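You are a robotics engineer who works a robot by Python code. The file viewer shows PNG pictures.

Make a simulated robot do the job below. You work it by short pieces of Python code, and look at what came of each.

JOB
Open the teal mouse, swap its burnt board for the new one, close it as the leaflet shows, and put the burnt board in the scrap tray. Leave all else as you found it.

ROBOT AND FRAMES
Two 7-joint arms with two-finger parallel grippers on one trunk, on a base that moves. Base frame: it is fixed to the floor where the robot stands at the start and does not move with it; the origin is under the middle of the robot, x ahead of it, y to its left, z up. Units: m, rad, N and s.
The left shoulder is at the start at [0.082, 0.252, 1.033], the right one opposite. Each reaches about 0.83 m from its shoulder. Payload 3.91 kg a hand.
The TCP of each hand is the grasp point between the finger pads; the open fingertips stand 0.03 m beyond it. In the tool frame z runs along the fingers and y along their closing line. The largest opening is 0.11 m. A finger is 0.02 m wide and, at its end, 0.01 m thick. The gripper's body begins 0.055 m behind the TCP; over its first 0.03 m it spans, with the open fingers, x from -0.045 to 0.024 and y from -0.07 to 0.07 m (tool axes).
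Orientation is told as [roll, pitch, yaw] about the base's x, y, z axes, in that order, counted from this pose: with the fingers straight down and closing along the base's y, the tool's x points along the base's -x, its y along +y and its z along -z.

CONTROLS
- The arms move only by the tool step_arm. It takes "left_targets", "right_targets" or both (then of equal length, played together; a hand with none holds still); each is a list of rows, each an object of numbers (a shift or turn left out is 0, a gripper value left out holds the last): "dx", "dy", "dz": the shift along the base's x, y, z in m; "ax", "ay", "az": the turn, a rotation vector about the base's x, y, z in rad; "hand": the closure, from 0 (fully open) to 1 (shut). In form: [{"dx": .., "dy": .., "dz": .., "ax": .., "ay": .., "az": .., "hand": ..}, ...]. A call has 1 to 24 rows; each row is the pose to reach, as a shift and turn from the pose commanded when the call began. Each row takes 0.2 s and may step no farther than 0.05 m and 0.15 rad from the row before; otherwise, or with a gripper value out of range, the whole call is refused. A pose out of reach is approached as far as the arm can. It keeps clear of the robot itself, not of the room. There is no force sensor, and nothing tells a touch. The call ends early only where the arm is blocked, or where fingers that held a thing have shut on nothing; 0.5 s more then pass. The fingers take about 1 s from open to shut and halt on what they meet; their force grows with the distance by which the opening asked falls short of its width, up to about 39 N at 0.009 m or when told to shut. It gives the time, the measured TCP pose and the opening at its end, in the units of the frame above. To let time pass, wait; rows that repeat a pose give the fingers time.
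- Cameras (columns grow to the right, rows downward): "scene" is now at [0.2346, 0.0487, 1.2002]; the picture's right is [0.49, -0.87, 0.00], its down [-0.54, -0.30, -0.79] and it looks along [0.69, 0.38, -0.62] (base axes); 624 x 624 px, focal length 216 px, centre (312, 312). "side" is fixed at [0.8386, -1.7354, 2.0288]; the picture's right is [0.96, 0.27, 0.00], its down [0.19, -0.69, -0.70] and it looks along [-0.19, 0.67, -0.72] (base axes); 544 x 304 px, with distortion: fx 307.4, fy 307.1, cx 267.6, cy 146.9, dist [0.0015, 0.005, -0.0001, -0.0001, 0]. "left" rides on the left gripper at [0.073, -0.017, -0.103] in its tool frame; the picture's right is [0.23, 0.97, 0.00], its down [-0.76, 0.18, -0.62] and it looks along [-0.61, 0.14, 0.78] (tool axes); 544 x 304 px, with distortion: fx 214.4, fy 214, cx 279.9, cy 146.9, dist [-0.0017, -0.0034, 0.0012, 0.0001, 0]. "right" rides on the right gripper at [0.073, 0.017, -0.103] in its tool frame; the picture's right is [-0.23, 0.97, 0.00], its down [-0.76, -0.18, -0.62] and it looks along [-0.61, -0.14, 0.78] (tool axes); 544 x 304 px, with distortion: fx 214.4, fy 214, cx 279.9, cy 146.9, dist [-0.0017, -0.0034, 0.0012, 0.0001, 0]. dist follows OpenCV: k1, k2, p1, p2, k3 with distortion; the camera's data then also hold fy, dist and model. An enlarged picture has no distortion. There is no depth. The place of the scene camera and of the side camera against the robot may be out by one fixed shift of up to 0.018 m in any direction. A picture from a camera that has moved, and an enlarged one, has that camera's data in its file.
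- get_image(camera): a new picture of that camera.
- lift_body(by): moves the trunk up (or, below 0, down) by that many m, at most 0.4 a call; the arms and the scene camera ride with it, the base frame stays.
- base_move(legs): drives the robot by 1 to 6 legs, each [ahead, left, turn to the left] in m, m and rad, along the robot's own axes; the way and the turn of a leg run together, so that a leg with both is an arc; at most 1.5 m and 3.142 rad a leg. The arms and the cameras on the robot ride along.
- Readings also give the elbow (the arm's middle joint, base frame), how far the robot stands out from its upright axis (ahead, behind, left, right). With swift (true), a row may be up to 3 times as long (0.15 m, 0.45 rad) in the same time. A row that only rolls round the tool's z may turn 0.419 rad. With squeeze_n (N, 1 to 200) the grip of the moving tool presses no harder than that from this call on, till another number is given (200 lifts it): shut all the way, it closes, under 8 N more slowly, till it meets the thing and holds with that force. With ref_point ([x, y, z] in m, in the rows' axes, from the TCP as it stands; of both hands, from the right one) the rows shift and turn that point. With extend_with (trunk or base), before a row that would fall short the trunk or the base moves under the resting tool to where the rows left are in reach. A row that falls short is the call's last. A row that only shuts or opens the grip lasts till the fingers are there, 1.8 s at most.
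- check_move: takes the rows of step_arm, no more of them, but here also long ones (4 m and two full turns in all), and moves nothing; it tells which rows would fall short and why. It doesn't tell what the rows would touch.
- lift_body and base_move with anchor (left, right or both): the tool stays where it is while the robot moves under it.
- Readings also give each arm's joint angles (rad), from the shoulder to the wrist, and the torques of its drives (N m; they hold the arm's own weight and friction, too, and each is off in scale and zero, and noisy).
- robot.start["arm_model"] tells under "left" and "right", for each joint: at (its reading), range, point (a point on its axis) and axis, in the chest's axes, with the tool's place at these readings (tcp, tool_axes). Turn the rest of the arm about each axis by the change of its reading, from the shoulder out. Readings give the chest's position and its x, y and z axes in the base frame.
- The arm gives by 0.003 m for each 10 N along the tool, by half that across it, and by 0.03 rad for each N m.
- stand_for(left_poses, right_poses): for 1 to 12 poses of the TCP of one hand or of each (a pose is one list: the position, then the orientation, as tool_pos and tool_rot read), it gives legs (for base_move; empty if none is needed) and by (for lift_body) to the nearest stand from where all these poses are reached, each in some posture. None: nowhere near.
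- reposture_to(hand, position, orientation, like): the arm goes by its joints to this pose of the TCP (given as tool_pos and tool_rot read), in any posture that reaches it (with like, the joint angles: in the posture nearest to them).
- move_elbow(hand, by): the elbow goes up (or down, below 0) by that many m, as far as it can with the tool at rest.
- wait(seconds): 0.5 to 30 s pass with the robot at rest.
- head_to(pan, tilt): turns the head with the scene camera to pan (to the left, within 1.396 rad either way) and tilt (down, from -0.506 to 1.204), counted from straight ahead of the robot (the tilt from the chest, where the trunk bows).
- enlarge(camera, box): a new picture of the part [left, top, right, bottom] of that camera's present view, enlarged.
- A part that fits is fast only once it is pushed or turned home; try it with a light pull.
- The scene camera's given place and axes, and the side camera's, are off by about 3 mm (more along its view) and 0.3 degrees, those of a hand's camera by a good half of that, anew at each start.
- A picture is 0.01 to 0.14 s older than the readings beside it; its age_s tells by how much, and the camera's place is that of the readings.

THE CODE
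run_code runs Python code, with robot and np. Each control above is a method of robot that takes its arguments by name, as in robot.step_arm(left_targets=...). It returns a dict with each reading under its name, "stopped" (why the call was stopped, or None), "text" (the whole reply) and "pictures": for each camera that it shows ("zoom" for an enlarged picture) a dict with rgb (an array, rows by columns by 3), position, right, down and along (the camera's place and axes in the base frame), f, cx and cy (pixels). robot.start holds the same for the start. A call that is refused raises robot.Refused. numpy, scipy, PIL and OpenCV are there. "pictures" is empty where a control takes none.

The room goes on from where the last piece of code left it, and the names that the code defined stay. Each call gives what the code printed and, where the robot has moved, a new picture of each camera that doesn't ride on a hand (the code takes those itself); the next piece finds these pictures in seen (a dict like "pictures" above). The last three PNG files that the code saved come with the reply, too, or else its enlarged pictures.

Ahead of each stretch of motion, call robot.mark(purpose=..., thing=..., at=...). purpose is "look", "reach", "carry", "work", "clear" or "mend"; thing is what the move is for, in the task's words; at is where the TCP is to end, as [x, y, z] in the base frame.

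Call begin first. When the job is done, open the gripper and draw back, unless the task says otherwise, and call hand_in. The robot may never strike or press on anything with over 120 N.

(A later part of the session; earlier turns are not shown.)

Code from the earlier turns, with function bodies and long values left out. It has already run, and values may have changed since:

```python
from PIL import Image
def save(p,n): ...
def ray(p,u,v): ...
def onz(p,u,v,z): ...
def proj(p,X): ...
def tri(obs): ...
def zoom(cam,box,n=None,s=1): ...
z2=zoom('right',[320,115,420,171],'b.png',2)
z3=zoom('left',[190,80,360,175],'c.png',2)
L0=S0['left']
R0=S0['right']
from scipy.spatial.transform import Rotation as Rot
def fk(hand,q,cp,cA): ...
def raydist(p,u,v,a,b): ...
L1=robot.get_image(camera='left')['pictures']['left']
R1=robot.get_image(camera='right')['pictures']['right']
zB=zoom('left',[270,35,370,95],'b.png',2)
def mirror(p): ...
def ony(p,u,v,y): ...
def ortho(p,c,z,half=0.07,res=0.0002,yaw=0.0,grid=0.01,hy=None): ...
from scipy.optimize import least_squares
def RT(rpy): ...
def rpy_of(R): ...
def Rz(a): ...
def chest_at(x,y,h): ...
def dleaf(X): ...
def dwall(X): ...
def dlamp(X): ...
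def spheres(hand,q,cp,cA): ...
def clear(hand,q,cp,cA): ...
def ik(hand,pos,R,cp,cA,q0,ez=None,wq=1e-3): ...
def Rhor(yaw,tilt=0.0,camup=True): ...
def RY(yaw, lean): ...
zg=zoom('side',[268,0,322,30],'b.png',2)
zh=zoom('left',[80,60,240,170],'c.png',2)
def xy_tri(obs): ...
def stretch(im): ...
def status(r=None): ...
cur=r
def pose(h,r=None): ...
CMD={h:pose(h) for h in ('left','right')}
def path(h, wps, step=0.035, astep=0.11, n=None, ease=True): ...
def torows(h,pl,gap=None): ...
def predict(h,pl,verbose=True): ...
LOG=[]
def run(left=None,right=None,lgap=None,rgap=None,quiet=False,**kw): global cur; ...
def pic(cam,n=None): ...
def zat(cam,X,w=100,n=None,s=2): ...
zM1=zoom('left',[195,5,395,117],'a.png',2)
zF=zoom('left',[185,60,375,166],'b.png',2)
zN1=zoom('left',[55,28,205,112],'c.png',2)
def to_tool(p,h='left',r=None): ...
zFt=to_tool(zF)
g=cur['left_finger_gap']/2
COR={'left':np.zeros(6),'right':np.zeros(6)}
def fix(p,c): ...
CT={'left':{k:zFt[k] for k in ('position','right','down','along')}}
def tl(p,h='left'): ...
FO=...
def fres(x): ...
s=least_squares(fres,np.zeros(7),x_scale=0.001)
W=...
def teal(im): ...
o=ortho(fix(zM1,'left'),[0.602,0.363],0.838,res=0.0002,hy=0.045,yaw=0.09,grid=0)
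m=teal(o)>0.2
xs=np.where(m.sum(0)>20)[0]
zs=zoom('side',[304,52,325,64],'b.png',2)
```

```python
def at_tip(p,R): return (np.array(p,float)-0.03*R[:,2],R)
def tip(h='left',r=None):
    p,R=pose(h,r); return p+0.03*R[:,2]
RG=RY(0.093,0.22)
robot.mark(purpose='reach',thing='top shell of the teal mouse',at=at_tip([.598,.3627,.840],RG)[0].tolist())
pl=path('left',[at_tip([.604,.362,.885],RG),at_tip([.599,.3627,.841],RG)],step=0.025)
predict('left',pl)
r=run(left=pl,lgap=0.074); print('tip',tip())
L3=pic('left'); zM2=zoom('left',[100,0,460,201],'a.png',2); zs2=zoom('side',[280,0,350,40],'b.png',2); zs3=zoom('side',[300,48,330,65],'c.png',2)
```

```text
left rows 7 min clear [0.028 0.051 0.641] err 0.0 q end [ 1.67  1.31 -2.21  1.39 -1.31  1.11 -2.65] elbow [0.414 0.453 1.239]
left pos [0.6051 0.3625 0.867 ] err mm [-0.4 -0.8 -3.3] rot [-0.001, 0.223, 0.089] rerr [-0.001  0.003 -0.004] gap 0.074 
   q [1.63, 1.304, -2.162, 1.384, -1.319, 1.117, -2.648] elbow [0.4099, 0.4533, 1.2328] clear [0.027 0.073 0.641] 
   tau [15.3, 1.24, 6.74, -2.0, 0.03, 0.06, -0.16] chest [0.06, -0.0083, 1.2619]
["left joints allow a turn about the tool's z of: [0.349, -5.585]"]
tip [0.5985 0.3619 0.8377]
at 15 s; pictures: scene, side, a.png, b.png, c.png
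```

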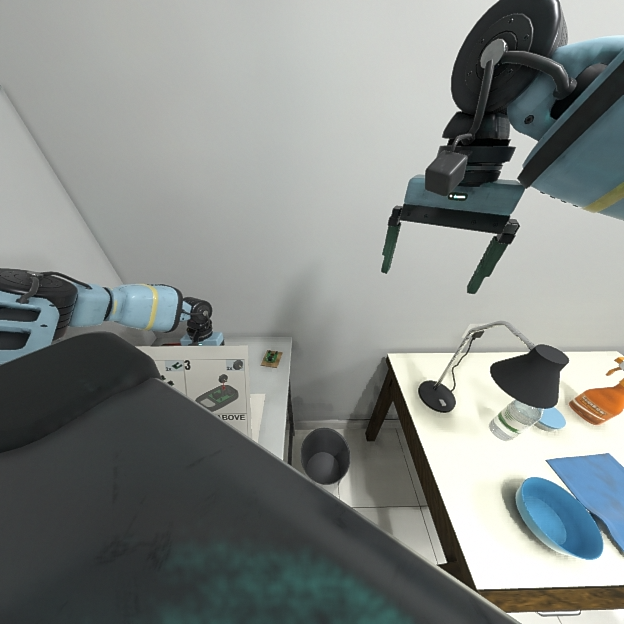

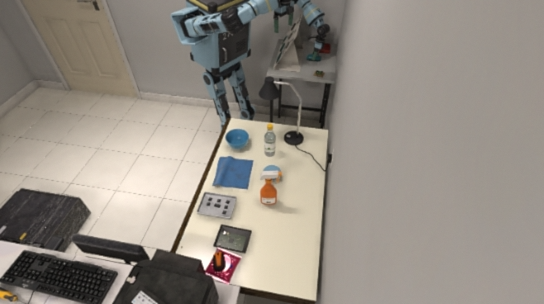

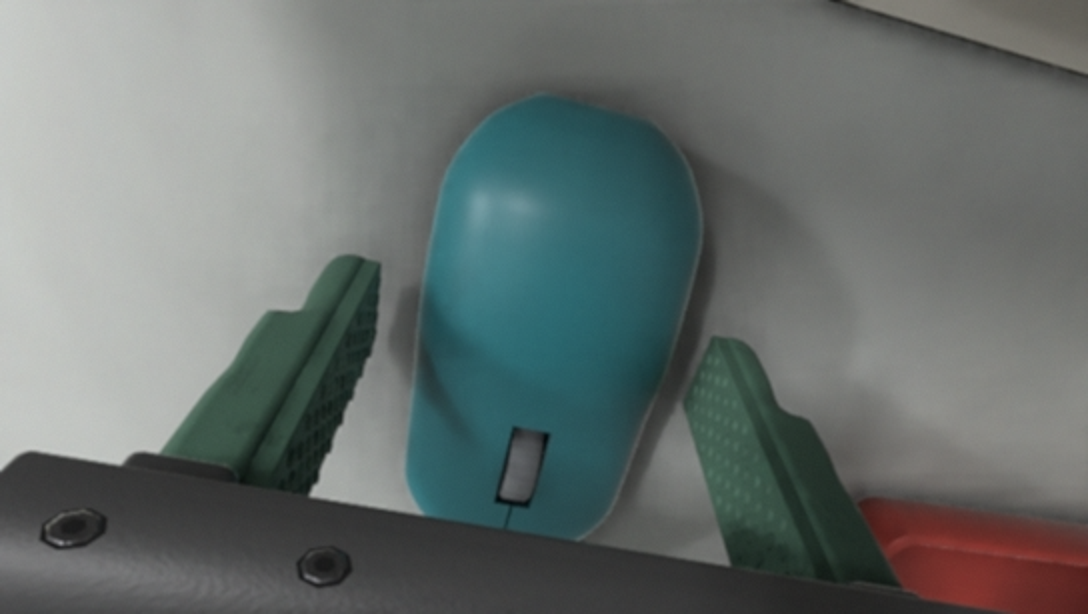

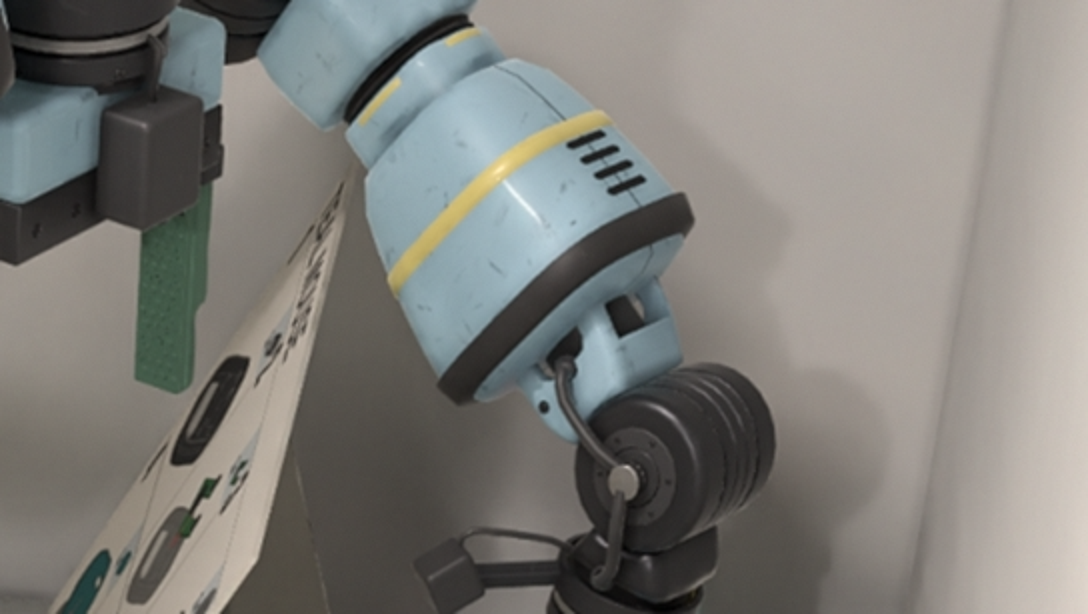

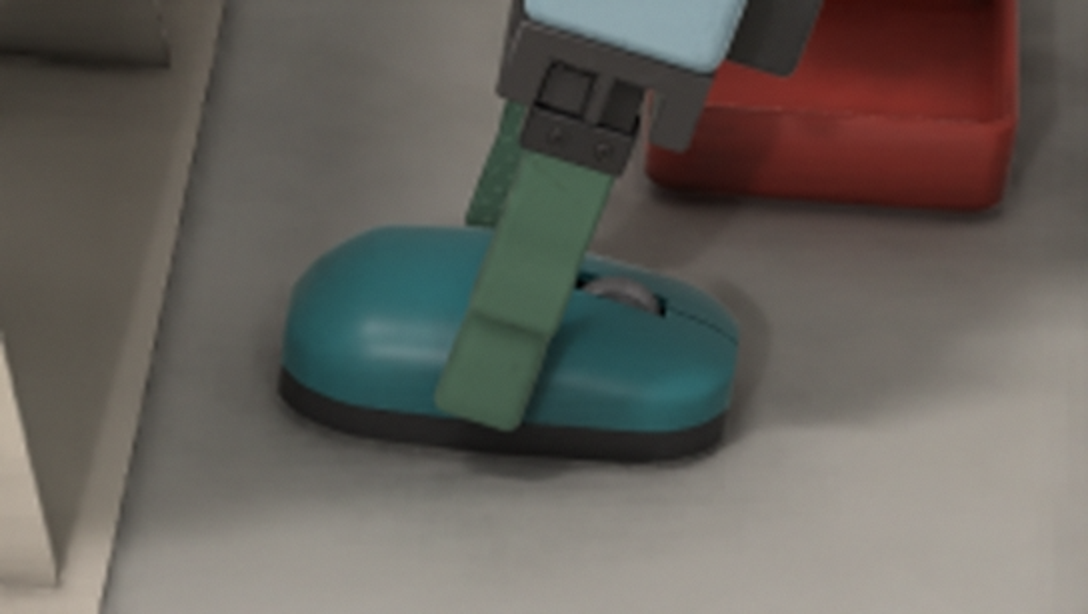

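```python
print({k:v for k,v in to_tool(L3).items() if k in CT['left']})
print('fk',fk('left',cur['left_joint angles'],cur['chest position'],cur['chest axes'])[0], 'prev fk',fk('left',LOG[0]['left_joint angles'],LOG[0]['chest position'],LOG[0]['chest axes'])[0])
for k,uv in {'slot rr':(513,427),'slot rl':(551,433),'slot fr':(494,501),'slot fl':(530,508)}.items():
    W[k].append((zM2,*uv)); print(k,tri([(fix(p,'left'),u/2,v/2) for p,u,v in W[k]]))
Image.fromarray(ortho(fix(zM2,'left'),[0.602,0.363],0.838,res=0.00014,hy=0.055,yaw=0.09)).save('a.png')
o=ortho(fix(zM2,'left'),[0.602,0.363],0.838,res=0.0002,hy=0.034,yaw=0.09,grid=0)
m=(teal(o)>0.2)
for i in range(150,560,50):
    ys=np.where(m[:,i])[0]; print((i-350)*.2,'w',round((ys.max()-ys.min()+1)*.2,1),'c',round(-((ys.max()+ys.min())/2-170)*.2,1))
p,R=pose('left'); g=0.037
print('side pred finger',proj(zs3,[p+R@[-.01,-g-.008,.03],p+R@[.01,-g-.008,.03],p+R@[.01,g,.03]])*2)
print('side pred table/seam',proj(zs3,[[.61,.3338,.826],[.61,.3338,.834]])*2,'slot',proj(zs3,[[0.6148,0.3676,0.8606],[0.6383,0.3616,0.8551]])*2)
zF2=zoom('left',[200,60,360,150],'b.png',2)
zs4=zoom('side',[308,55,320,62],'c.png',2)
```

```text
{'position': array([ 0.0733, -0.0159, -0.1049]), 'right': array([0.2266, 0.9739, 0.0005]), 'down': array([-0.7601,  0.1772, -0.6251]), 'along': array([-0.6088,  0.1413,  0.7806])}
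fk [0.6066 0.3622 0.8682] prev fk [0.6349 0.3493 0.9897]
slot rr (array([0.6155, 0.3598, 0.8588]), [0.0011, 0.0014, 0.0006, 0.0015])
slot rl (array([0.6146, 0.3682, 0.8587]), [0.0009, 0.0014, 0.0005, 0.0015])
slot fr (array([0.6385, 0.3622, 0.8522]), [0.0007, 0.0016, 0.0009, 0.0014])
slot fl (array([0.6379, 0.3707, 0.8523]), [0.0008, 0.0015, 0.0009, 0.0015])
-40.0 w 52.2 c 0.4
-30.0 w 58.6 c 0.6
-20.0 w 59.6 c 0.7
-10.0 w 60.4 c 0.9
0.0 w 60.0 c 1.3
10.0 w 56.6 c 1.0
20.0 w 57.0 c 0.6
30.0 w 56.4 c 0.7
40.0 w 54.8 c 0.7
side pred finger [[484.3698 447.8764]
 [404.4102 423.3956]
 [433.8315 251.2541]]
side pred table/seam [[482.2887 448.9077]
 [485.8296 419.0258]] slot [[541.4755 251.5445]
 [631.9992 298.2537]]
at 15 s; pictures: a.png, b.png, c.png
```

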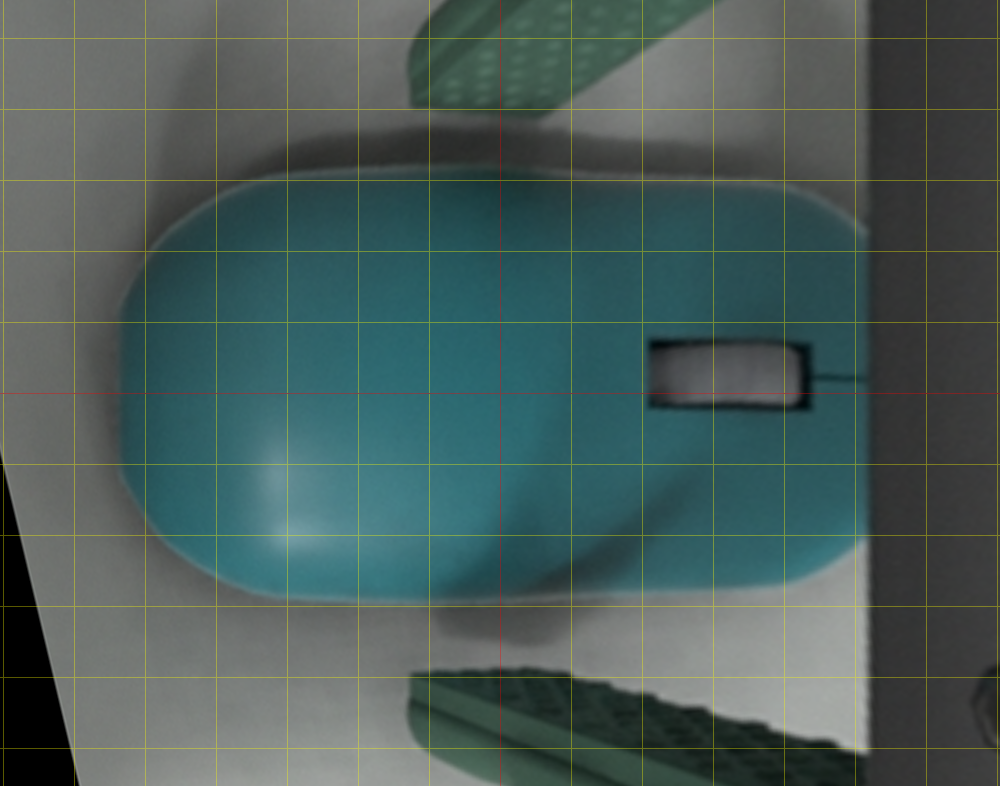

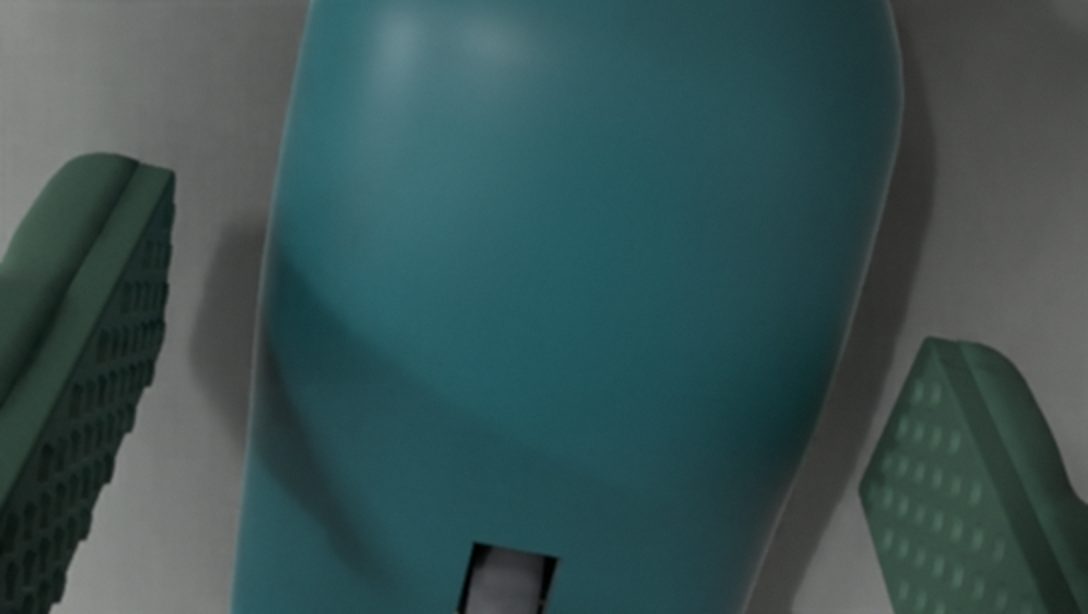

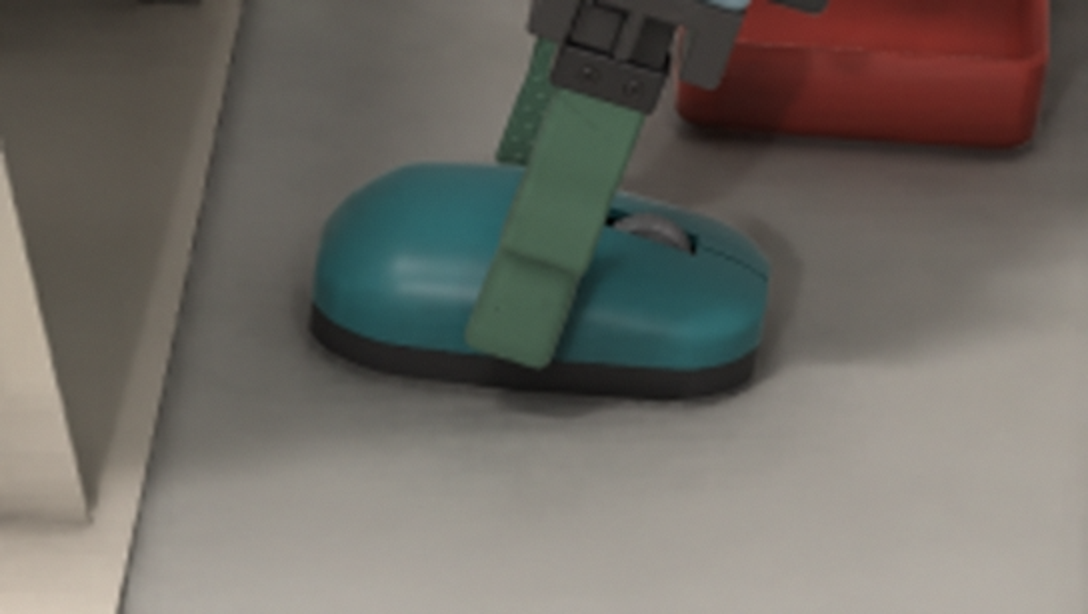

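```python
print({k:v for k,v in to_tool(L1,'left',dict(left_tool_pos=[0.5234,0.2529,1.2655],left_tool_rot=[0.001,0.001,0.002])).items() if k in CT['left']})
print({k:v for k,v in to_tool(R0,'right',robot.start).items() if k in CT['left']})
print({k:v for k,v in to_tool(R1,'right',dict(right_tool_pos=[0.4324,0.0389,1.3024],right_tool_rot=[0.003,0.002,0.001])).items() if k in CT['left']})
R2=pic('right'); print({k:v for k,v in to_tool(R2,'right').items() if k in CT['left']})
print([ (l['right_tool_pos'],l['right_tool_rot']) for l in LOG])
L3=pic('left','a.png'); print(L3['position'],zM2['position'],zF2['position'])
zN2=zoom('left',[0,60,100,160],'b.png',2)
zs5=zoom('side',[308,66,332,80],'c.png',2)
```

```text
{'position': array([ 0.0719, -0.0174, -0.1057]), 'right': array([ 0.2259,  0.9742, -0.0014]), 'down': array([-0.7621,  0.1759, -0.6232]), 'along': array([-0.6068,  0.1418,  0.7821])}
{'position': array([ 0.0729,  0.0153, -0.1026]), 'right': array([-0.2279,  0.9737,  0.0021]), 'down': array([-0.762 , -0.1769, -0.623 ]), 'along': array([-0.6062, -0.1436,  0.7823])}
{'position': array([ 0.072 ,  0.0157, -0.1025]), 'right': array([-0.2289,  0.9735,  0.0025]), 'down': array([-0.7617, -0.1775, -0.6233]), 'along': array([-0.6062, -0.1446,  0.7821])}
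{'position': array([ 0.0711,  0.0166, -0.1027]), 'right': array([-0.2281,  0.9737,  0.0001]), 'down': array([-0.7622, -0.1784, -0.6223]), 'along': array([-0.6059, -0.142 ,  0.7827])}
[([0.4791, -0.1587, 1.304], [0.002, -0.004, -0.428]), ([0.4793, -0.1588, 1.3038], [0.002, -0.004, -0.428])]
[0.5584 0.3425 0.9855] [0.5584 0.3425 0.9855] [0.5584 0.3425 0.9855]
at 15 s; pictures: a.png, b.png, c.png
```

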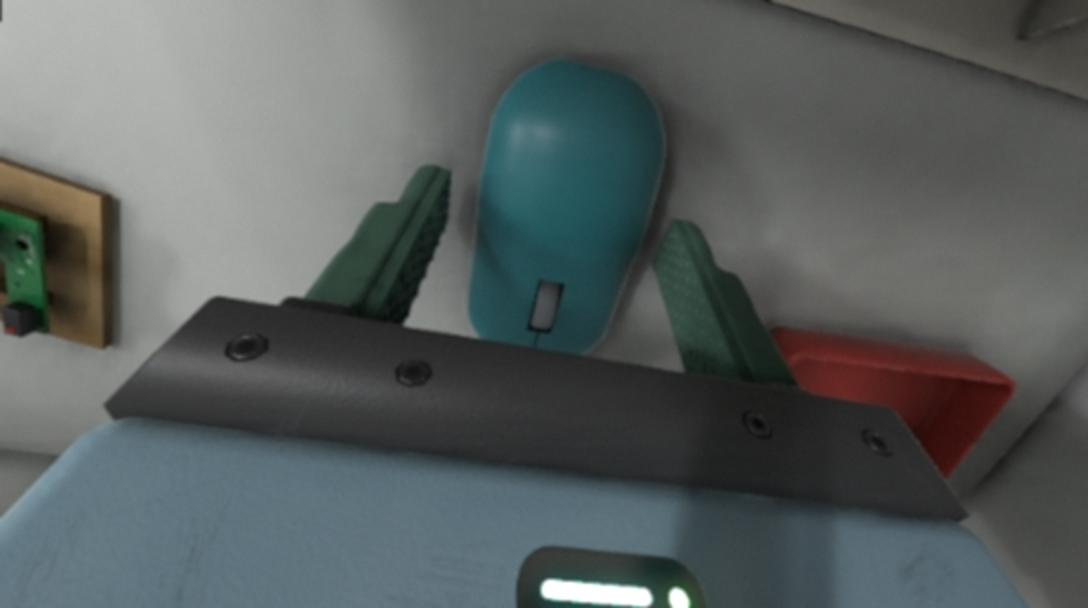

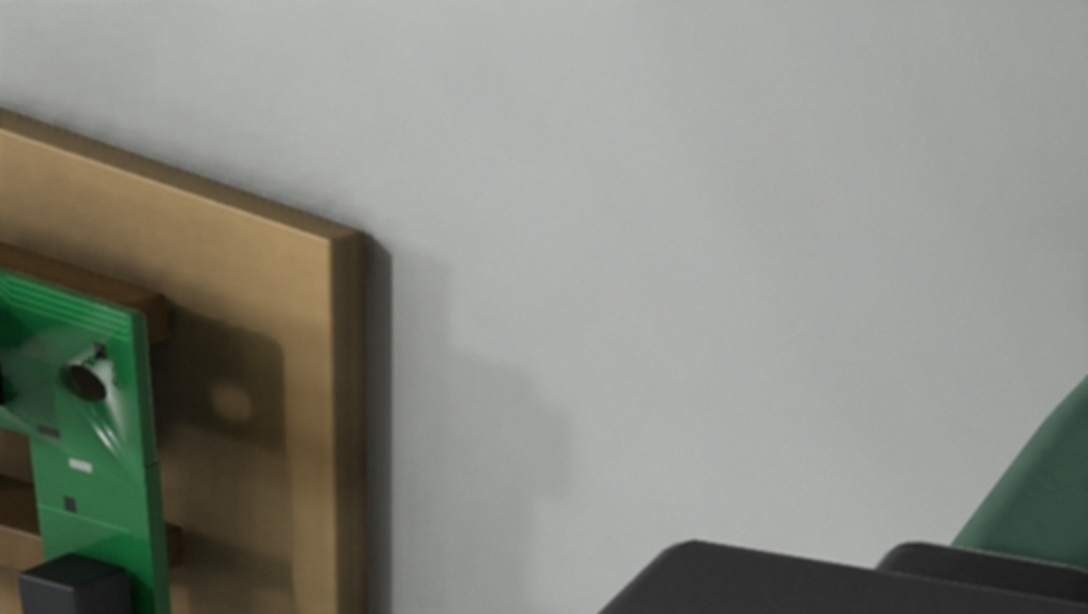

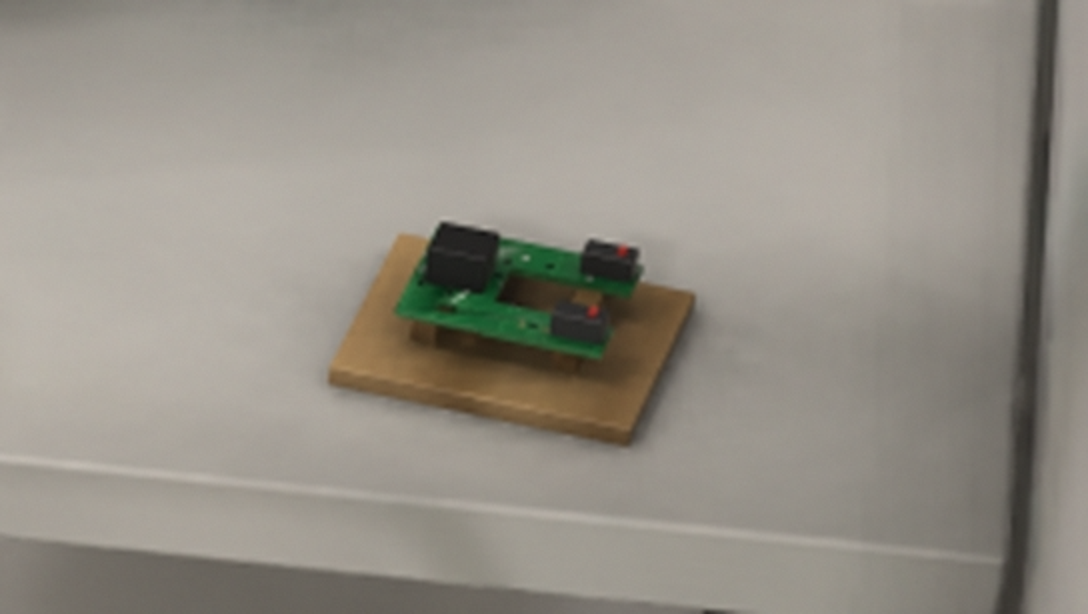

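```python
def orthon(A):
    U,_,V=np.linalg.svd(A); return U@V
MNT={'left':(np.array([.0727,-.0168,-.1034]),orthon(np.array([[.2262,.9741,0],[-.7615,.1766,-.6237],[-.6074,.1415,.7817]]).T))}
MNT['right']=(MNT['left'][0]*[1,-1,1],orthon(np.array([[-.2262,.9741,0],[-.7615,-.1766,-.6237],[-.6074,-.1415,.7817]]).T))
def camA(p): return np.stack([p['right'],p['down'],p['along']],1)
def setcam(p,c,A): return {**p,'position':c,'right':A[:,0],'down':A[:,1],'along':A[:,2]}
def tool_from_cam(p,h):
    R=orthon(camA(p))@MNT[h][1].T; return np.array(p['position'])-R@MNT[h][0],R
rd1=dict(left_tool_pos=[0.5234,0.2529,1.2655],left_tool_rot=[0.001,0.001,0.002],right_tool_pos=[0.4324,0.0389,1.3024],right_tool_rot=[0.003,0.002,0.001])
V={'0':('left',z3,robot.start),'1':('left',zB,rd1),'2':('left',zM1,LOG[0]),'3':('left',zM2,LOG[1]),'r0':('right',z2,robot.start),'r1':('right',R1,rd1)}
OB=[]
vid={id(z3):'0',id(zB):'1',id(zh):'1',id(zM1):'2',id(zN1):'2',id(zM2):'3',id(zN2):'3'}
for k,o in W.items():
    for p,u,v in o: OB.append((k,vid[id(p)],p,u/2,v/2))
for k,u,v in [('stand nl',330,239),('board nl',137,312),('tab nl',364,234)]: OB.append((k,'3',zN2,u/2,v/2))
OB.append(('tab nl','2',zN1,733/2,204/2))
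for k,u,v in [('stand fr',345,470),('stand fl',642,442),('red r',458,466),('red l',598,453),('board nr',440,271),('board nl',650,253)]: OB.append((k,'r0',z2,u/2,v/2))
for k,u,v in [('stand fr',631,428),('stand fl',696,291),('stand nl',400,233),('red r',594,309),('red l',623,249),('board nr',397,311)]: OB.append((k,'side',zs5,u/2,v/2))
for k,u,v in [('slot rl',586,221),('slot fl',684,251),('slot fr',681,269),('slot rr',583,238)]: OB.append((k,'side',zs,u/2,v/2))
FO=[('2',zF,0.0899,[(1,-1,160,132),(-1,-1,154,282),(1,1,928,300),(-1,1,867,428)]),('1',zh,0.1098,[(1,-1,750.5,107),(-1,-1,752,258)]),('3',zF2,0.074,[(1,-1,175,172),(1,1,927,337),(-1,1,859,490)])]
FS=[('3',zs3,0.074,[(-1,-1,.006,517,433),(1,-1,.006,434,407),(1,1,0,466,222)]),('1',zg,.1098,[(1,-1,.006,680,233),(-1,-1,.006,746,239),(-1,1,0,814,91)]),('r1',zg,.1099,[(1,-1,.006,227,367),(-1,-1,.006,299,374),(1,1,0,329,203),(-1,1,0,392,209)])]
names=sorted({o[0] for o in OB}); X0={k:tri([(p,u,v) for kk,vv,p,u,v in OB if kk==k and vv!='side'])[0] for k in names}
def unpack(x):
    d={'left':x[0:6],'right':x[6:12],'side':x[12:18],'fing':x[18:21]}; i=21
    for k in V: d[k]=x[i:i+6]; i+=6
    for k in names: d[k]=X0[k]+x[i:i+3]; i+=3
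    return d
def toolp(d,k):
    h,p,r=V[k]; t,R=tool_from_cam(p,h); return t+d[k][:3],Rot.from_rotvec(d[k][3:]).as_matrix()@R
def camp(d,k,p):
    if k=='side': return fix(p,d['side'])
    h=V[k][0]; t,R=toolp(d,k); return fix(setcam(p,t+R@MNT[h][0],R@MNT[h][1]),d[h])
def bres(x,sc_,sr_):
    d=unpack(x); e=[]; L=0.03+d['fing'][0]; w=0.01+d['fing'][1]; de=d['fing'][2]
    for k,vv,p,u,v in OB: e+=list((proj(camp(d,vv,p),d[k])[0]-[u,v])/(1.0 if vv=='side' else 0.6))
    for vv,p,g,pts in FO:
        t,R=toolp(d,vv)
        for sx,sy,u,v in pts: e+=list((proj(camp(d,vv,p),t+R@[sx*w,sy*(g/2+de),L])[0]-[u/2,v/2])/0.7)
    for vv,p,g,pts in FS:
        t,R=toolp(d,vv)
        for sx,sy,th,u,v in pts: e+=list((proj(camp(d,'side',p),t+R@[sx*w,sy*(g/2+de+th),L])[0]-[u/2,v/2])/1.5)
    for k,(h,p,r) in V.items():
        t,R=toolp(d,k); t2,R2=pose(h,r)
        e+=list(d[k][:3]/sc_)+list(d[k][3:]/(sc_*2))+list((t-t2)/sr_)+list(Rot.from_matrix(R@R2.T).as_rotvec()/(sr_*2))
    for h in ('left','right'): e+=list(d[h][:3]/[.0017,.0017,.003])+list(d[h][3:]/.003)
    e+=list(d['side'][:3]/.012)+list(d['side'][3:]/.005)+list(d['fing']/[.003,.001,.001])
    return np.array(e)
n=21+6*len(V)+3*len(names)
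for sc_,sr_ in [(.0001,.001),(.0007,.0007),(.001,.0001)]:
    s=least_squares(bres,np.zeros(n),args=(sc_,sr_),x_scale=1e-3,max_nfev=8); d=unpack(s.x); print(sc_,sr_,'cost',s.cost*2,len(s.fun)-n)
    if sc_==.0007: dB=d
    for k in d: print('  ',k,d[k])
```

```text
0.0001 0.001 cost 190.89449403031492 152
   left [-0.      0.006  -0.005   0.0026  0.0009 -0.0043]
   right [ 0.0008  0.0035 -0.005  -0.0065  0.0017 -0.0015]
   side [-0.002  -0.0005 -0.0075  0.0004 -0.0006 -0.0042]
   fing [-0.0076 -0.0002  0.0014]
   0 [-0.0002  0.     -0.0002  0.      0.0003 -0.    ]
   1 [ 0.     -0.     -0.0001 -0.0001 -0.0001  0.    ]
   2 [ 0.0002  0.0002  0.      0.0001 -0.0002  0.0001]
   3 [-0.0001 -0.0001  0.0001 -0.0001  0.     -0.0001]
   r0 [ 0.  0.  0.  0. -0.  0.]
   r1 [-0.  0.  0.  0. -0.  0.]
   board nl [0.6538 0.1933 0.8436]
   board nr [0.6505 0.1555 0.8437]
   red l [0.6968 0.1838 0.8508]
   red r [0.6943 0.157  0.8508]
   slot fl [0.6398 0.3716 0.8557]
   slot fr [0.6404 0.363  0.8557]
   slot rl [0.6165 0.3692 0.8614]
   slot rr [0.6174 0.3607 0.8617]
   stand fl [0.7128 0.1988 0.8334]
   stand fr [0.7074 0.1395 0.8331]
   stand nl [0.6438 0.2052 0.8332]
   tab nl [0.6441 0.2054 0.8292]
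0.0007 0.0007 cost 115.49702764138044 152
   left [-0.0001  0.0021  0.0003  0.0031  0.001  -0.0034]
   right [-0.0001  0.0003 -0.0013 -0.0019 -0.0006 -0.0025]
   side [-0.0027 -0.0022 -0.0009 -0.0017 -0.0011 -0.0019]
   fing [-0.0014 -0.0002  0.0013]
   0 [-0.001  -0.0002 -0.0007  0.0001  0.0015  0.0003]
   1 [-0.0004 -0.     -0.0015 -0.0008 -0.0004  0.0004]
   2 [ 0.0007  0.0001 -0.0003  0.0001 -0.0011 -0.0005]
   3 [ 0.0003 -0.0004 -0.0001 -0.0002  0.0008  0.0002]
   r0 [ 0.0002  0.0009  0.0005  0.0006 -0.0008  0.001 ]
   r1 [-0.0002  0.0008  0.0006  0.001  -0.0006  0.0013]
   board nl [0.6526 0.1933 0.8371]
   board nr [0.6494 0.1555 0.837 ]
   red l [0.6956 0.1838 0.8441]
   red r [0.6932 0.157  0.8441]
   slot fl [0.6392 0.3715 0.8485]
   slot fr [0.6397 0.3628 0.8485]
   slot rl [0.6158 0.3691 0.8542]
   slot rr [0.6167 0.3605 0.8545]
   stand fl [0.7117 0.1988 0.8266]
   stand fr [0.7062 0.1395 0.8264]
   stand nl [0.6427 0.2051 0.8266]
   tab nl [0.6429 0.2055 0.8228]
0.001 0.0001 cost 205.610009030811 152
   left [ 0.0003  0.0047 -0.003   0.0023 -0.0013 -0.0044]
   right [-0.0015  0.0017 -0.0031 -0.0056 -0.002  -0.0035]
   side [-0.0033 -0.009  -0.0109 -0.0048 -0.0007 -0.0028]
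   fing [-0.0057 -0.0002  0.0012]
   0 [-0.0003 -0.0005 -0.0011  0.0002  0.0018  0.0003]
   1 [-0.0006  0.0004 -0.0022 -0.001  -0.0011  0.0004]
   2 [ 0.0001  0.0002  0.0001 -0.0008 -0.0018  0.0004]
   3 [ 0.0003 -0.001  -0.0014 -0.0001  0.0018 -0.0004]
   r0 [ 0.0003  0.0018  0.0009  0.0016 -0.0013  0.0017]
   r1 [-0.0005  0.0015  0.0009  0.002  -0.0011  0.0027]
   board nl [0.6538 0.1924 0.8401]
   board nr [0.6504 0.1545 0.8407]
   red l [0.6969 0.1828 0.8478]
   red r [0.6943 0.156  0.848 ]
   slot fl [0.6401 0.3712 0.8515]
   slot fr [0.6407 0.3625 0.8516]
   slot rl [0.6167 0.3688 0.8573]
   slot rr [0.6176 0.3602 0.8577]
   stand fl [0.713  0.1979 0.8303]
   stand fr [0.7075 0.1385 0.8303]
   stand nl [0.6437 0.2043 0.8296]
   tab nl [0.6443 0.2038 0.8247]
at 15 s; pictures: none, as the robot has not moved
```

```python
s=least_squares(bres,np.zeros(n),args=(.0006,.0008),x_scale=1e-3,method='lm'); dB=unpack(s.x); print(s.cost*2)
for k in dB: print('  ',k,dB[k])
for k in ('left','right','side'): COR[k]=dB[k]
FL=0.03+dB['fing'][0]
p0,R0_=CMD['left']
p1=p0+[-0.003,0.0003,-0.0062]
robot.mark(purpose='reach',thing='top shell of the teal mouse',at=p1.tolist())
r=run(left=[(p1,R0_),(p1,R0_)],lgap=[0.068,0.0],squeeze_n=30)
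zM3=zoom('left',[100,0,460,201],'a.png',2); zs6=zoom('side',[300,48,330,65],'b.png',2)
print(tool_from_cam(zM3,'left')[0])
```

```text
116.02990285824326
   left [-0.0001  0.0022  0.0002  0.0032  0.0012 -0.0033]
   right [ 0.0001  0.0004 -0.0015 -0.002  -0.0002 -0.0024]
   side [-0.0025 -0.0012 -0.0008 -0.0012 -0.0012 -0.002 ]
   fing [-0.0015 -0.0002  0.0013]
   0 [-0.001  -0.0002 -0.0006  0.0001  0.0013  0.0002]
   1 [-0.0003 -0.0001 -0.0013 -0.0006 -0.0003  0.0004]
   2 [ 0.0007  0.0002 -0.0002  0.0002 -0.0009 -0.0005]
   3 [ 0.0003 -0.0003  0.0001 -0.0001  0.0006  0.0002]
   r0 [ 0.0001  0.0007  0.0004  0.0004 -0.0006  0.0008]
   r1 [-0.0001  0.0007  0.0006  0.0007 -0.0004  0.001 ]
   board nl [0.6526 0.1934 0.8373]
   board nr [0.6494 0.1556 0.8371]
   red l [0.6956 0.1838 0.8442]
   red r [0.6932 0.157  0.8442]
   slot fl [0.6391 0.3715 0.8487]
   slot fr [0.6397 0.3629 0.8487]
   slot rl [0.6158 0.3691 0.8544]
   slot rr [0.6167 0.3606 0.8547]
   stand fl [0.7117 0.1988 0.8268]
   stand fr [0.7063 0.1396 0.8265]
   stand nl [0.6427 0.2052 0.8268]
   tab nl [0.6429 0.2055 0.823 ]
left pos [0.6025 0.363  0.8639] err mm [-0.  -0.6 -0.2] rot [-0.002, 0.221, 0.089] rerr [-0.002  0.001 -0.004] gap 0.0594 
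   q [1.616, 1.302, -2.164, 1.384, -1.318, 1.101, -2.646] elbow [0.412, 0.4527, 1.2329] clear [0.024 0.076 0.641] 
   tau [13.71, 0.38, 6.75, -2.58, 0.14, 0.01, -0.25] chest [0.0598, -0.0083, 1.262]
["left joints allow a turn about the tool's z of: [0.349, -5.585]"]
[0.6034 0.3639 0.8633]
at 16 s; pictures: scene, side, a.png, b.png
```

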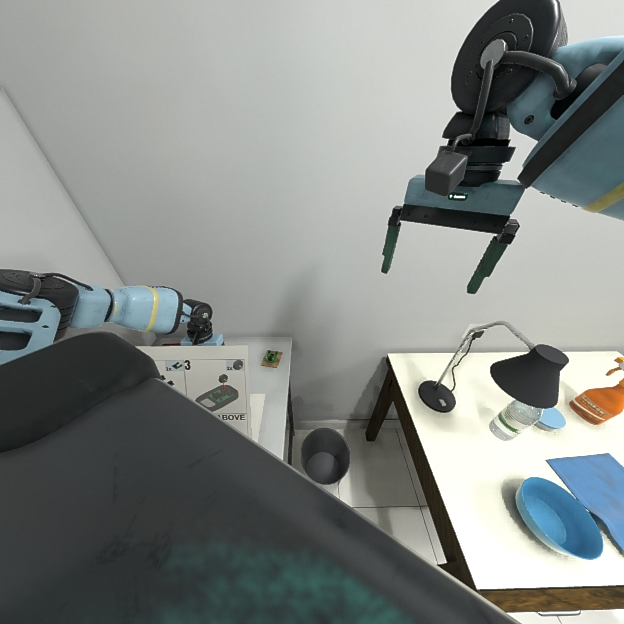

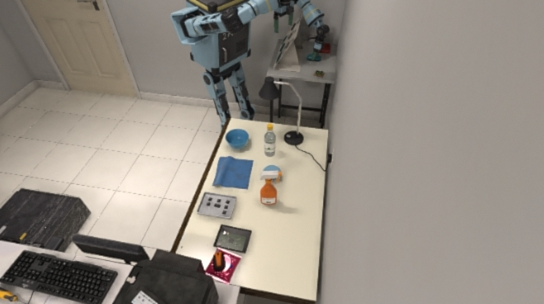

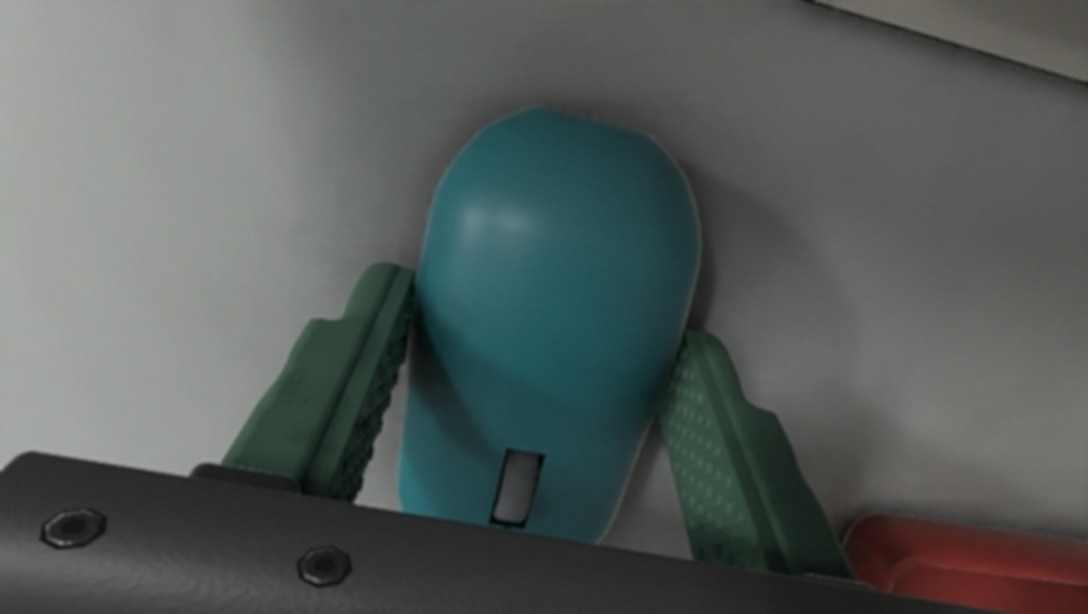

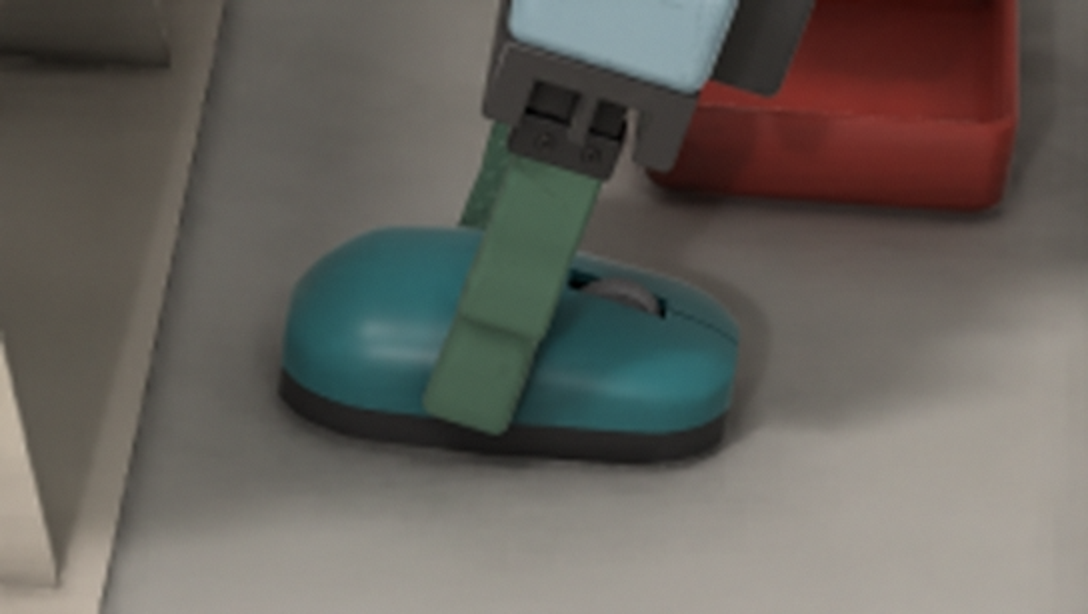

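```python
G_MOUSE=CMD['left']
p0,R0_=CMD['left']
robot.mark(purpose='work',thing='top shell of the teal mouse',at=(p0+[0,0,.02]).tolist())
r=run(left=path('left',[(p0+[0,0,.02],None)],n=5))
zM4=zoom('left',[100,0,460,201],'a.png',2); zs7=zoom('side',[300,48,330,65],'b.png',2)
```

```text
left pos [0.6019 0.3632 0.8842] err mm [-0.6 -0.4  0.1] rot [-0.002, 0.221, 0.089] rerr [-0.002  0.001 -0.004] gap 0.0591 
   q [1.663, 1.342, -2.142, 1.429, -1.351, 1.161, -2.625] elbow [0.4015, 0.4604, 1.2392] clear [0.03  0.076 0.643] 
   tau [14.56, 0.38, 7.14, -2.15, 0.12, 0.17, -0.19] chest [0.06, -0.0083, 1.2619]
["left joints allow a turn about the tool's z of: [0.349, -5.585]"]
at 17 s; pictures: scene, side, a.png, b.png
```

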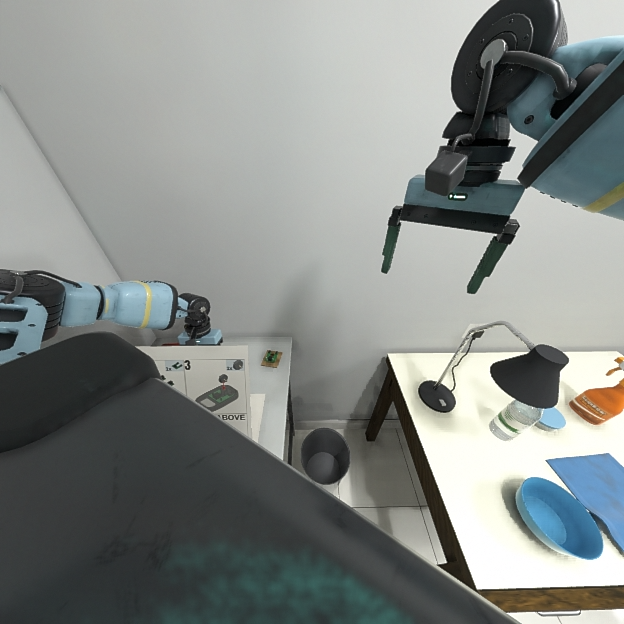

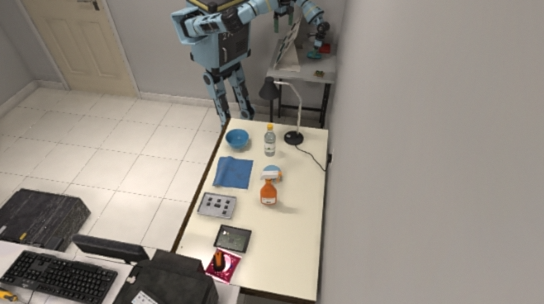

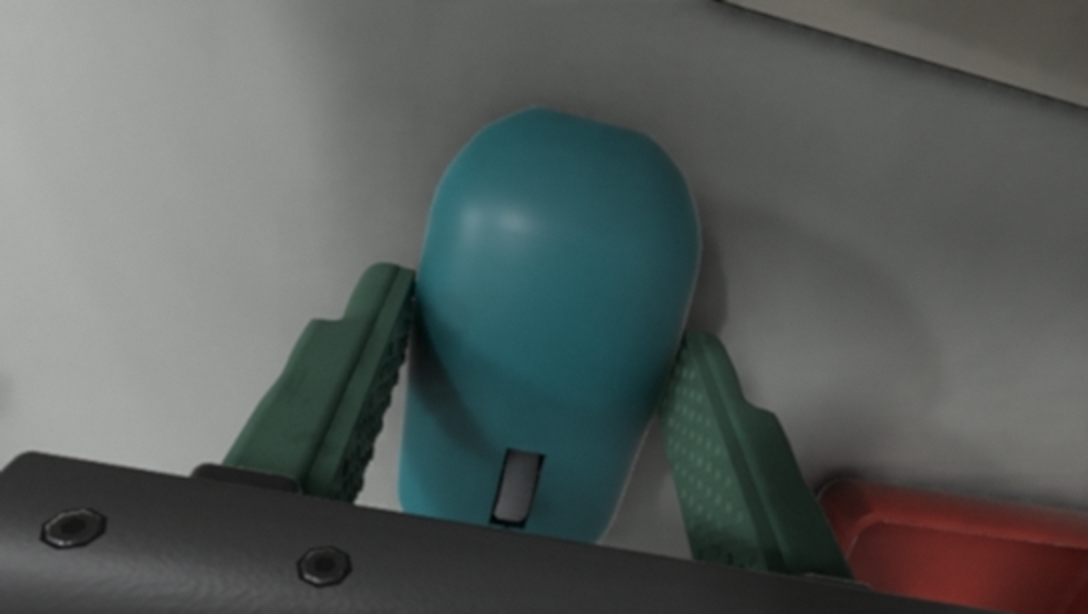

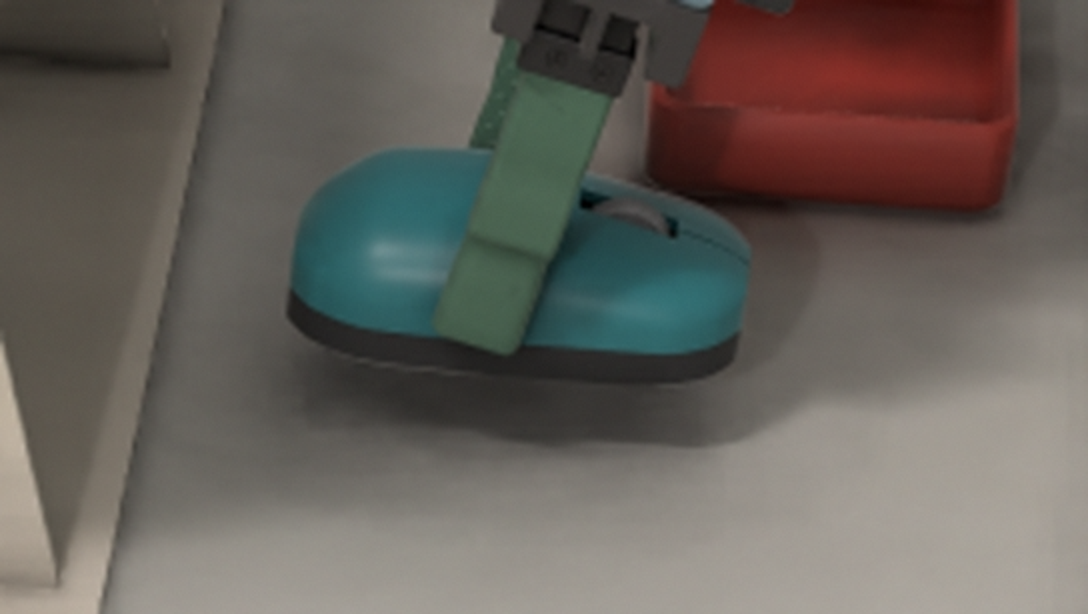

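```python
def dirv(a): return np.array([np.cos(a),np.sin(a),0])
def longrows(h,wps):
    return torows(h,wps)
qc=np.array(cur['left_joint angles'])
for hd in (-0.429,-0.3,-0.2):
    cp,cA=chest_at(0.074,-0.0146,hd); print('heading',hd)
    for M,a in [((.60,.15,.98),.8),((.60,.15,.93),.8),((.585,.145,.93),.8),((.585,.145,.90),.8),((.585,.145,.93),1.0),((.585,.135,.95),.7)]:
        M=np.array(M)
        q,e=ik('right',M-0.008*dirv(a),Rhor(a,0,True),cp,cA,np.array([.8,-.2,-1.2,1,-.3,0.2,-2.]))
        q2,e2_=ik('left',M+[0,0,.04],RY(a,0.0),cp,cA,qc)
        print('  ',M,a,'R',round(e,4),q.round(2),np.round(clear('right',q,cp,cA)[0],3),'L',round(e2_,4),np.round(clear('left',q2,cp,cA)[0],3))
    for k,p,yw,ln in [('m',[.603,.363,.864],.09,.22),('tray',[.655,.52,.865],.4,0),('new',[.66,.173,.865],0,0),('tmp',[.66,.28,0.855],0.09,.22)]:
        q,e=ik('left',np.array(p),RY(yw,ln),cp,cA,qc); print('     ',k,round(e,4),q.round(2),np.round(clear('left',q,cp,cA),3))
```

```text
heading -0.429
   [0.6  0.15 0.98] 0.8 R 0.0042 [ 0.93 -0.4  -1.42  0.78  0.62  0.18 -3.  ] 0.037 L 0.0 0.045
   [0.6  0.15 0.93] 0.8 R 0.0194 [ 0.91 -0.4  -1.5   0.69  0.65  0.27 -3.  ] 0.05 L 0.0 0.052
   [0.585 0.145 0.93 ] 0.8 R 0.0067 [ 0.87 -0.4  -1.48  0.69  0.61  0.29 -3.  ] 0.046 L 0.0 0.038
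   [0.585 0.145 0.9  ] 0.8 R 0.0178 [ 0.85 -0.4  -1.52  0.64  0.62  0.33 -3.  ] 0.052 L 0.0 0.032
   [0.585 0.145 0.93 ] 1.0 R 0.0138 [ 0.97 -0.4  -1.57  0.61  0.21  0.43 -2.49] 0.059 L 0.0 0.032
   [0.585 0.135 0.95 ] 0.7 R 0.0005 [ 0.71 -0.4  -1.17  0.83  0.25  0.14 -3.  ] 0.039 L 0.0 0.033
      m 0.0 [ 1.61  1.3  -2.15  1.38 -1.32  1.1  -2.64] [0.024 0.077 0.645]
      tray 0.0 [ 1.46  1.33 -2.1   0.92 -1.1   0.95 -2.86] [0.03  0.046 0.647]
      new 0.0 [ 1.61  0.94 -2.1   1.43 -1.53  0.97 -2.22] [0.046 0.072 0.473]
      tmp 0.0 [ 1.53  1.02 -2.08  1.15 -1.22  1.13 -2.61] [0.052 0.028 0.585]
heading -0.3
   [0.6  0.15 0.98] 0.8 R 0.0 [ 0.77 -0.32 -1.08  0.92 -0.48  0.09 -2.24] 0.038 L 0.0 0.045
   [0.6  0.15 0.93] 0.8 R 0.0 [ 0.75 -0.4  -1.03  0.66 -0.19  0.28 -2.61] 0.058 L 0.0 0.052
   [0.585 0.145 0.93 ] 0.8 R 0.0 [ 0.67 -0.35 -0.98  0.81 -0.47  0.22 -2.42] 0.048 L 0.0 0.038
   [0.585 0.145 0.9  ] 0.8 R 0.0 [ 0.7  -0.4  -1.01  0.61 -0.18  0.35 -2.68] 0.06 L 0.0 0.029
   [0.585 0.145 0.93 ] 1.0 R 0.0 [ 0.84 -0.33 -1.16  0.66 -0.38  0.43 -2.26] 0.065 L 0.0 0.032
   [0.585 0.135 0.95 ] 0.7 R 0.0 [ 0.59 -0.34 -0.93  0.98 -0.58  0.07 -2.37] 0.039 L 0.0 0.033
      m 0.0 [ 1.58  1.08 -2.1   1.24 -1.28  1.14 -2.69] [0.017 0.077 0.66 ]
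      tray 0.0 [ 1.42  1.1  -2.01  0.74 -1.11  1.03 -2.9 ] [0.017 0.046 0.661]
      new 0.0 [ 1.59  0.73 -2.07  1.26 -1.47  1.   -2.32] [0.035 0.072 0.473]
      tmp 0.0 [ 1.5   0.79 -2.03  0.95 -1.2   1.2  -2.69] [0.035 0.028 0.585]
heading -0.2
   [0.6  0.15 0.98] 0.8 R 0.0 [ 0.74 -0.22 -1.03  1.05 -0.51  0.01 -2.22] 0.038 L 0.0 0.045
   [0.6  0.15 0.93] 0.8 R 0.0 [ 0.67 -0.32 -0.89  0.83 -0.48  0.2  -2.44] 0.058 L 0.0 0.052
   [0.585 0.145 0.93 ] 0.8 R 0.0 [ 0.62 -0.26 -0.92  0.95 -0.51  0.15 -2.39] 0.048 L 0.0 0.038
   [0.585 0.145 0.9  ] 0.8 R 0.0 [ 0.61 -0.32 -0.85  0.79 -0.45  0.27 -2.54] 0.06 L 0.0 0.027
   [0.585 0.145 0.93 ] 1.0 R 0.0 [ 0.8  -0.2  -1.12  0.84 -0.4   0.33 -2.25] 0.065 L 0.0 0.032
   [0.585 0.135 0.95 ] 0.7 R 0.0 [ 0.56 -0.26 -0.88  1.09 -0.62  0.01 -2.34] 0.039 L 0.0 0.033
      m 0.0 [ 1.55  0.91 -2.06  1.11 -1.26  1.19 -2.74] [0.01  0.077 0.663]
      tray 0.0 [ 1.38  0.87 -1.94  0.48 -1.1   1.12 -3.  ] [0.005 0.046 0.668]
      new 0.0 [ 1.56  0.56 -2.04  1.11 -1.42  1.04 -2.41] [0.025 0.072 0.473]
      tmp 0.0 [ 1.46  0.6  -1.99  0.74 -1.19  1.27 -2.78] [0.018 0.028 0.585]
at 17 s; pictures: none, as the robot has not moved
```

```python
ZT=0.8228
# mouse frame (origin: centre of the underside) in the left tool frame, from the commanded grasp
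M0=np.array([0.6035,0.3643,ZT]); A0=0.093
def Tm(p,R): T=np.eye(4); T[:3,:3]=R; T[:3,3]=p; return T
def pr(T): return T[:3,3].copy(),T[:3,:3].copy()
T_m_tool=np.linalg.inv(Tm(M0,Rz(A0)))@Tm(*G_MOUSE); print(T_m_tool)
robot.mark(purpose='carry',thing='teal mouse',at=CMD['left'][0].tolist())
r=robot.base_move(legs=[[0,0,0.135]],anchor='left'); cur=r; print(r['robot x, y, heading']); status()
CMD['right']=pose('right'); print(CMD['left'][0],rpy_of(CMD['left'][1]))
```

```text
[[-0.9759  0.     -0.2182 -0.001 ]
 [ 0.      1.     -0.     -0.0006]
 [ 0.2182 -0.     -0.9759  0.0413]
 [ 0.      0.      0.      1.    ]]
[0.0723, -0.012, -0.295]
left pos [0.602, 0.3622, 0.8824] rot [-0.001, 0.219, 0.09] gap 0.0591 
   q [1.616, 1.108, -2.086, 1.286, -1.307, 1.192, -2.669] elbow [0.3929, 0.4485, 1.2324] clear [0.022 0.077 0.66 ] 
   tau [19.49, 1.34, 6.92, -2.33, 0.03, 0.11, -0.15]
right pos [0.4966, -0.1024, 1.3031] rot [0.001, -0.002, -0.292] gap 0.1099 
   q [2.012, -0.007, -1.267, 1.171, -1.381, 1.96, -1.876] elbow [0.3116, -0.3173, 1.3708] clear [0.334 0.262 0.213] 
   tau [16.18, 1.9, 5.82, 1.68, -0.07, 0.13, 0.04]
t 19.1 stopped None chest [0.0581, -0.0106, 1.2618]
[0.6025 0.3636 0.8841] [-0.     0.22   0.093]
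at 19 s; pictures: scene, side
```

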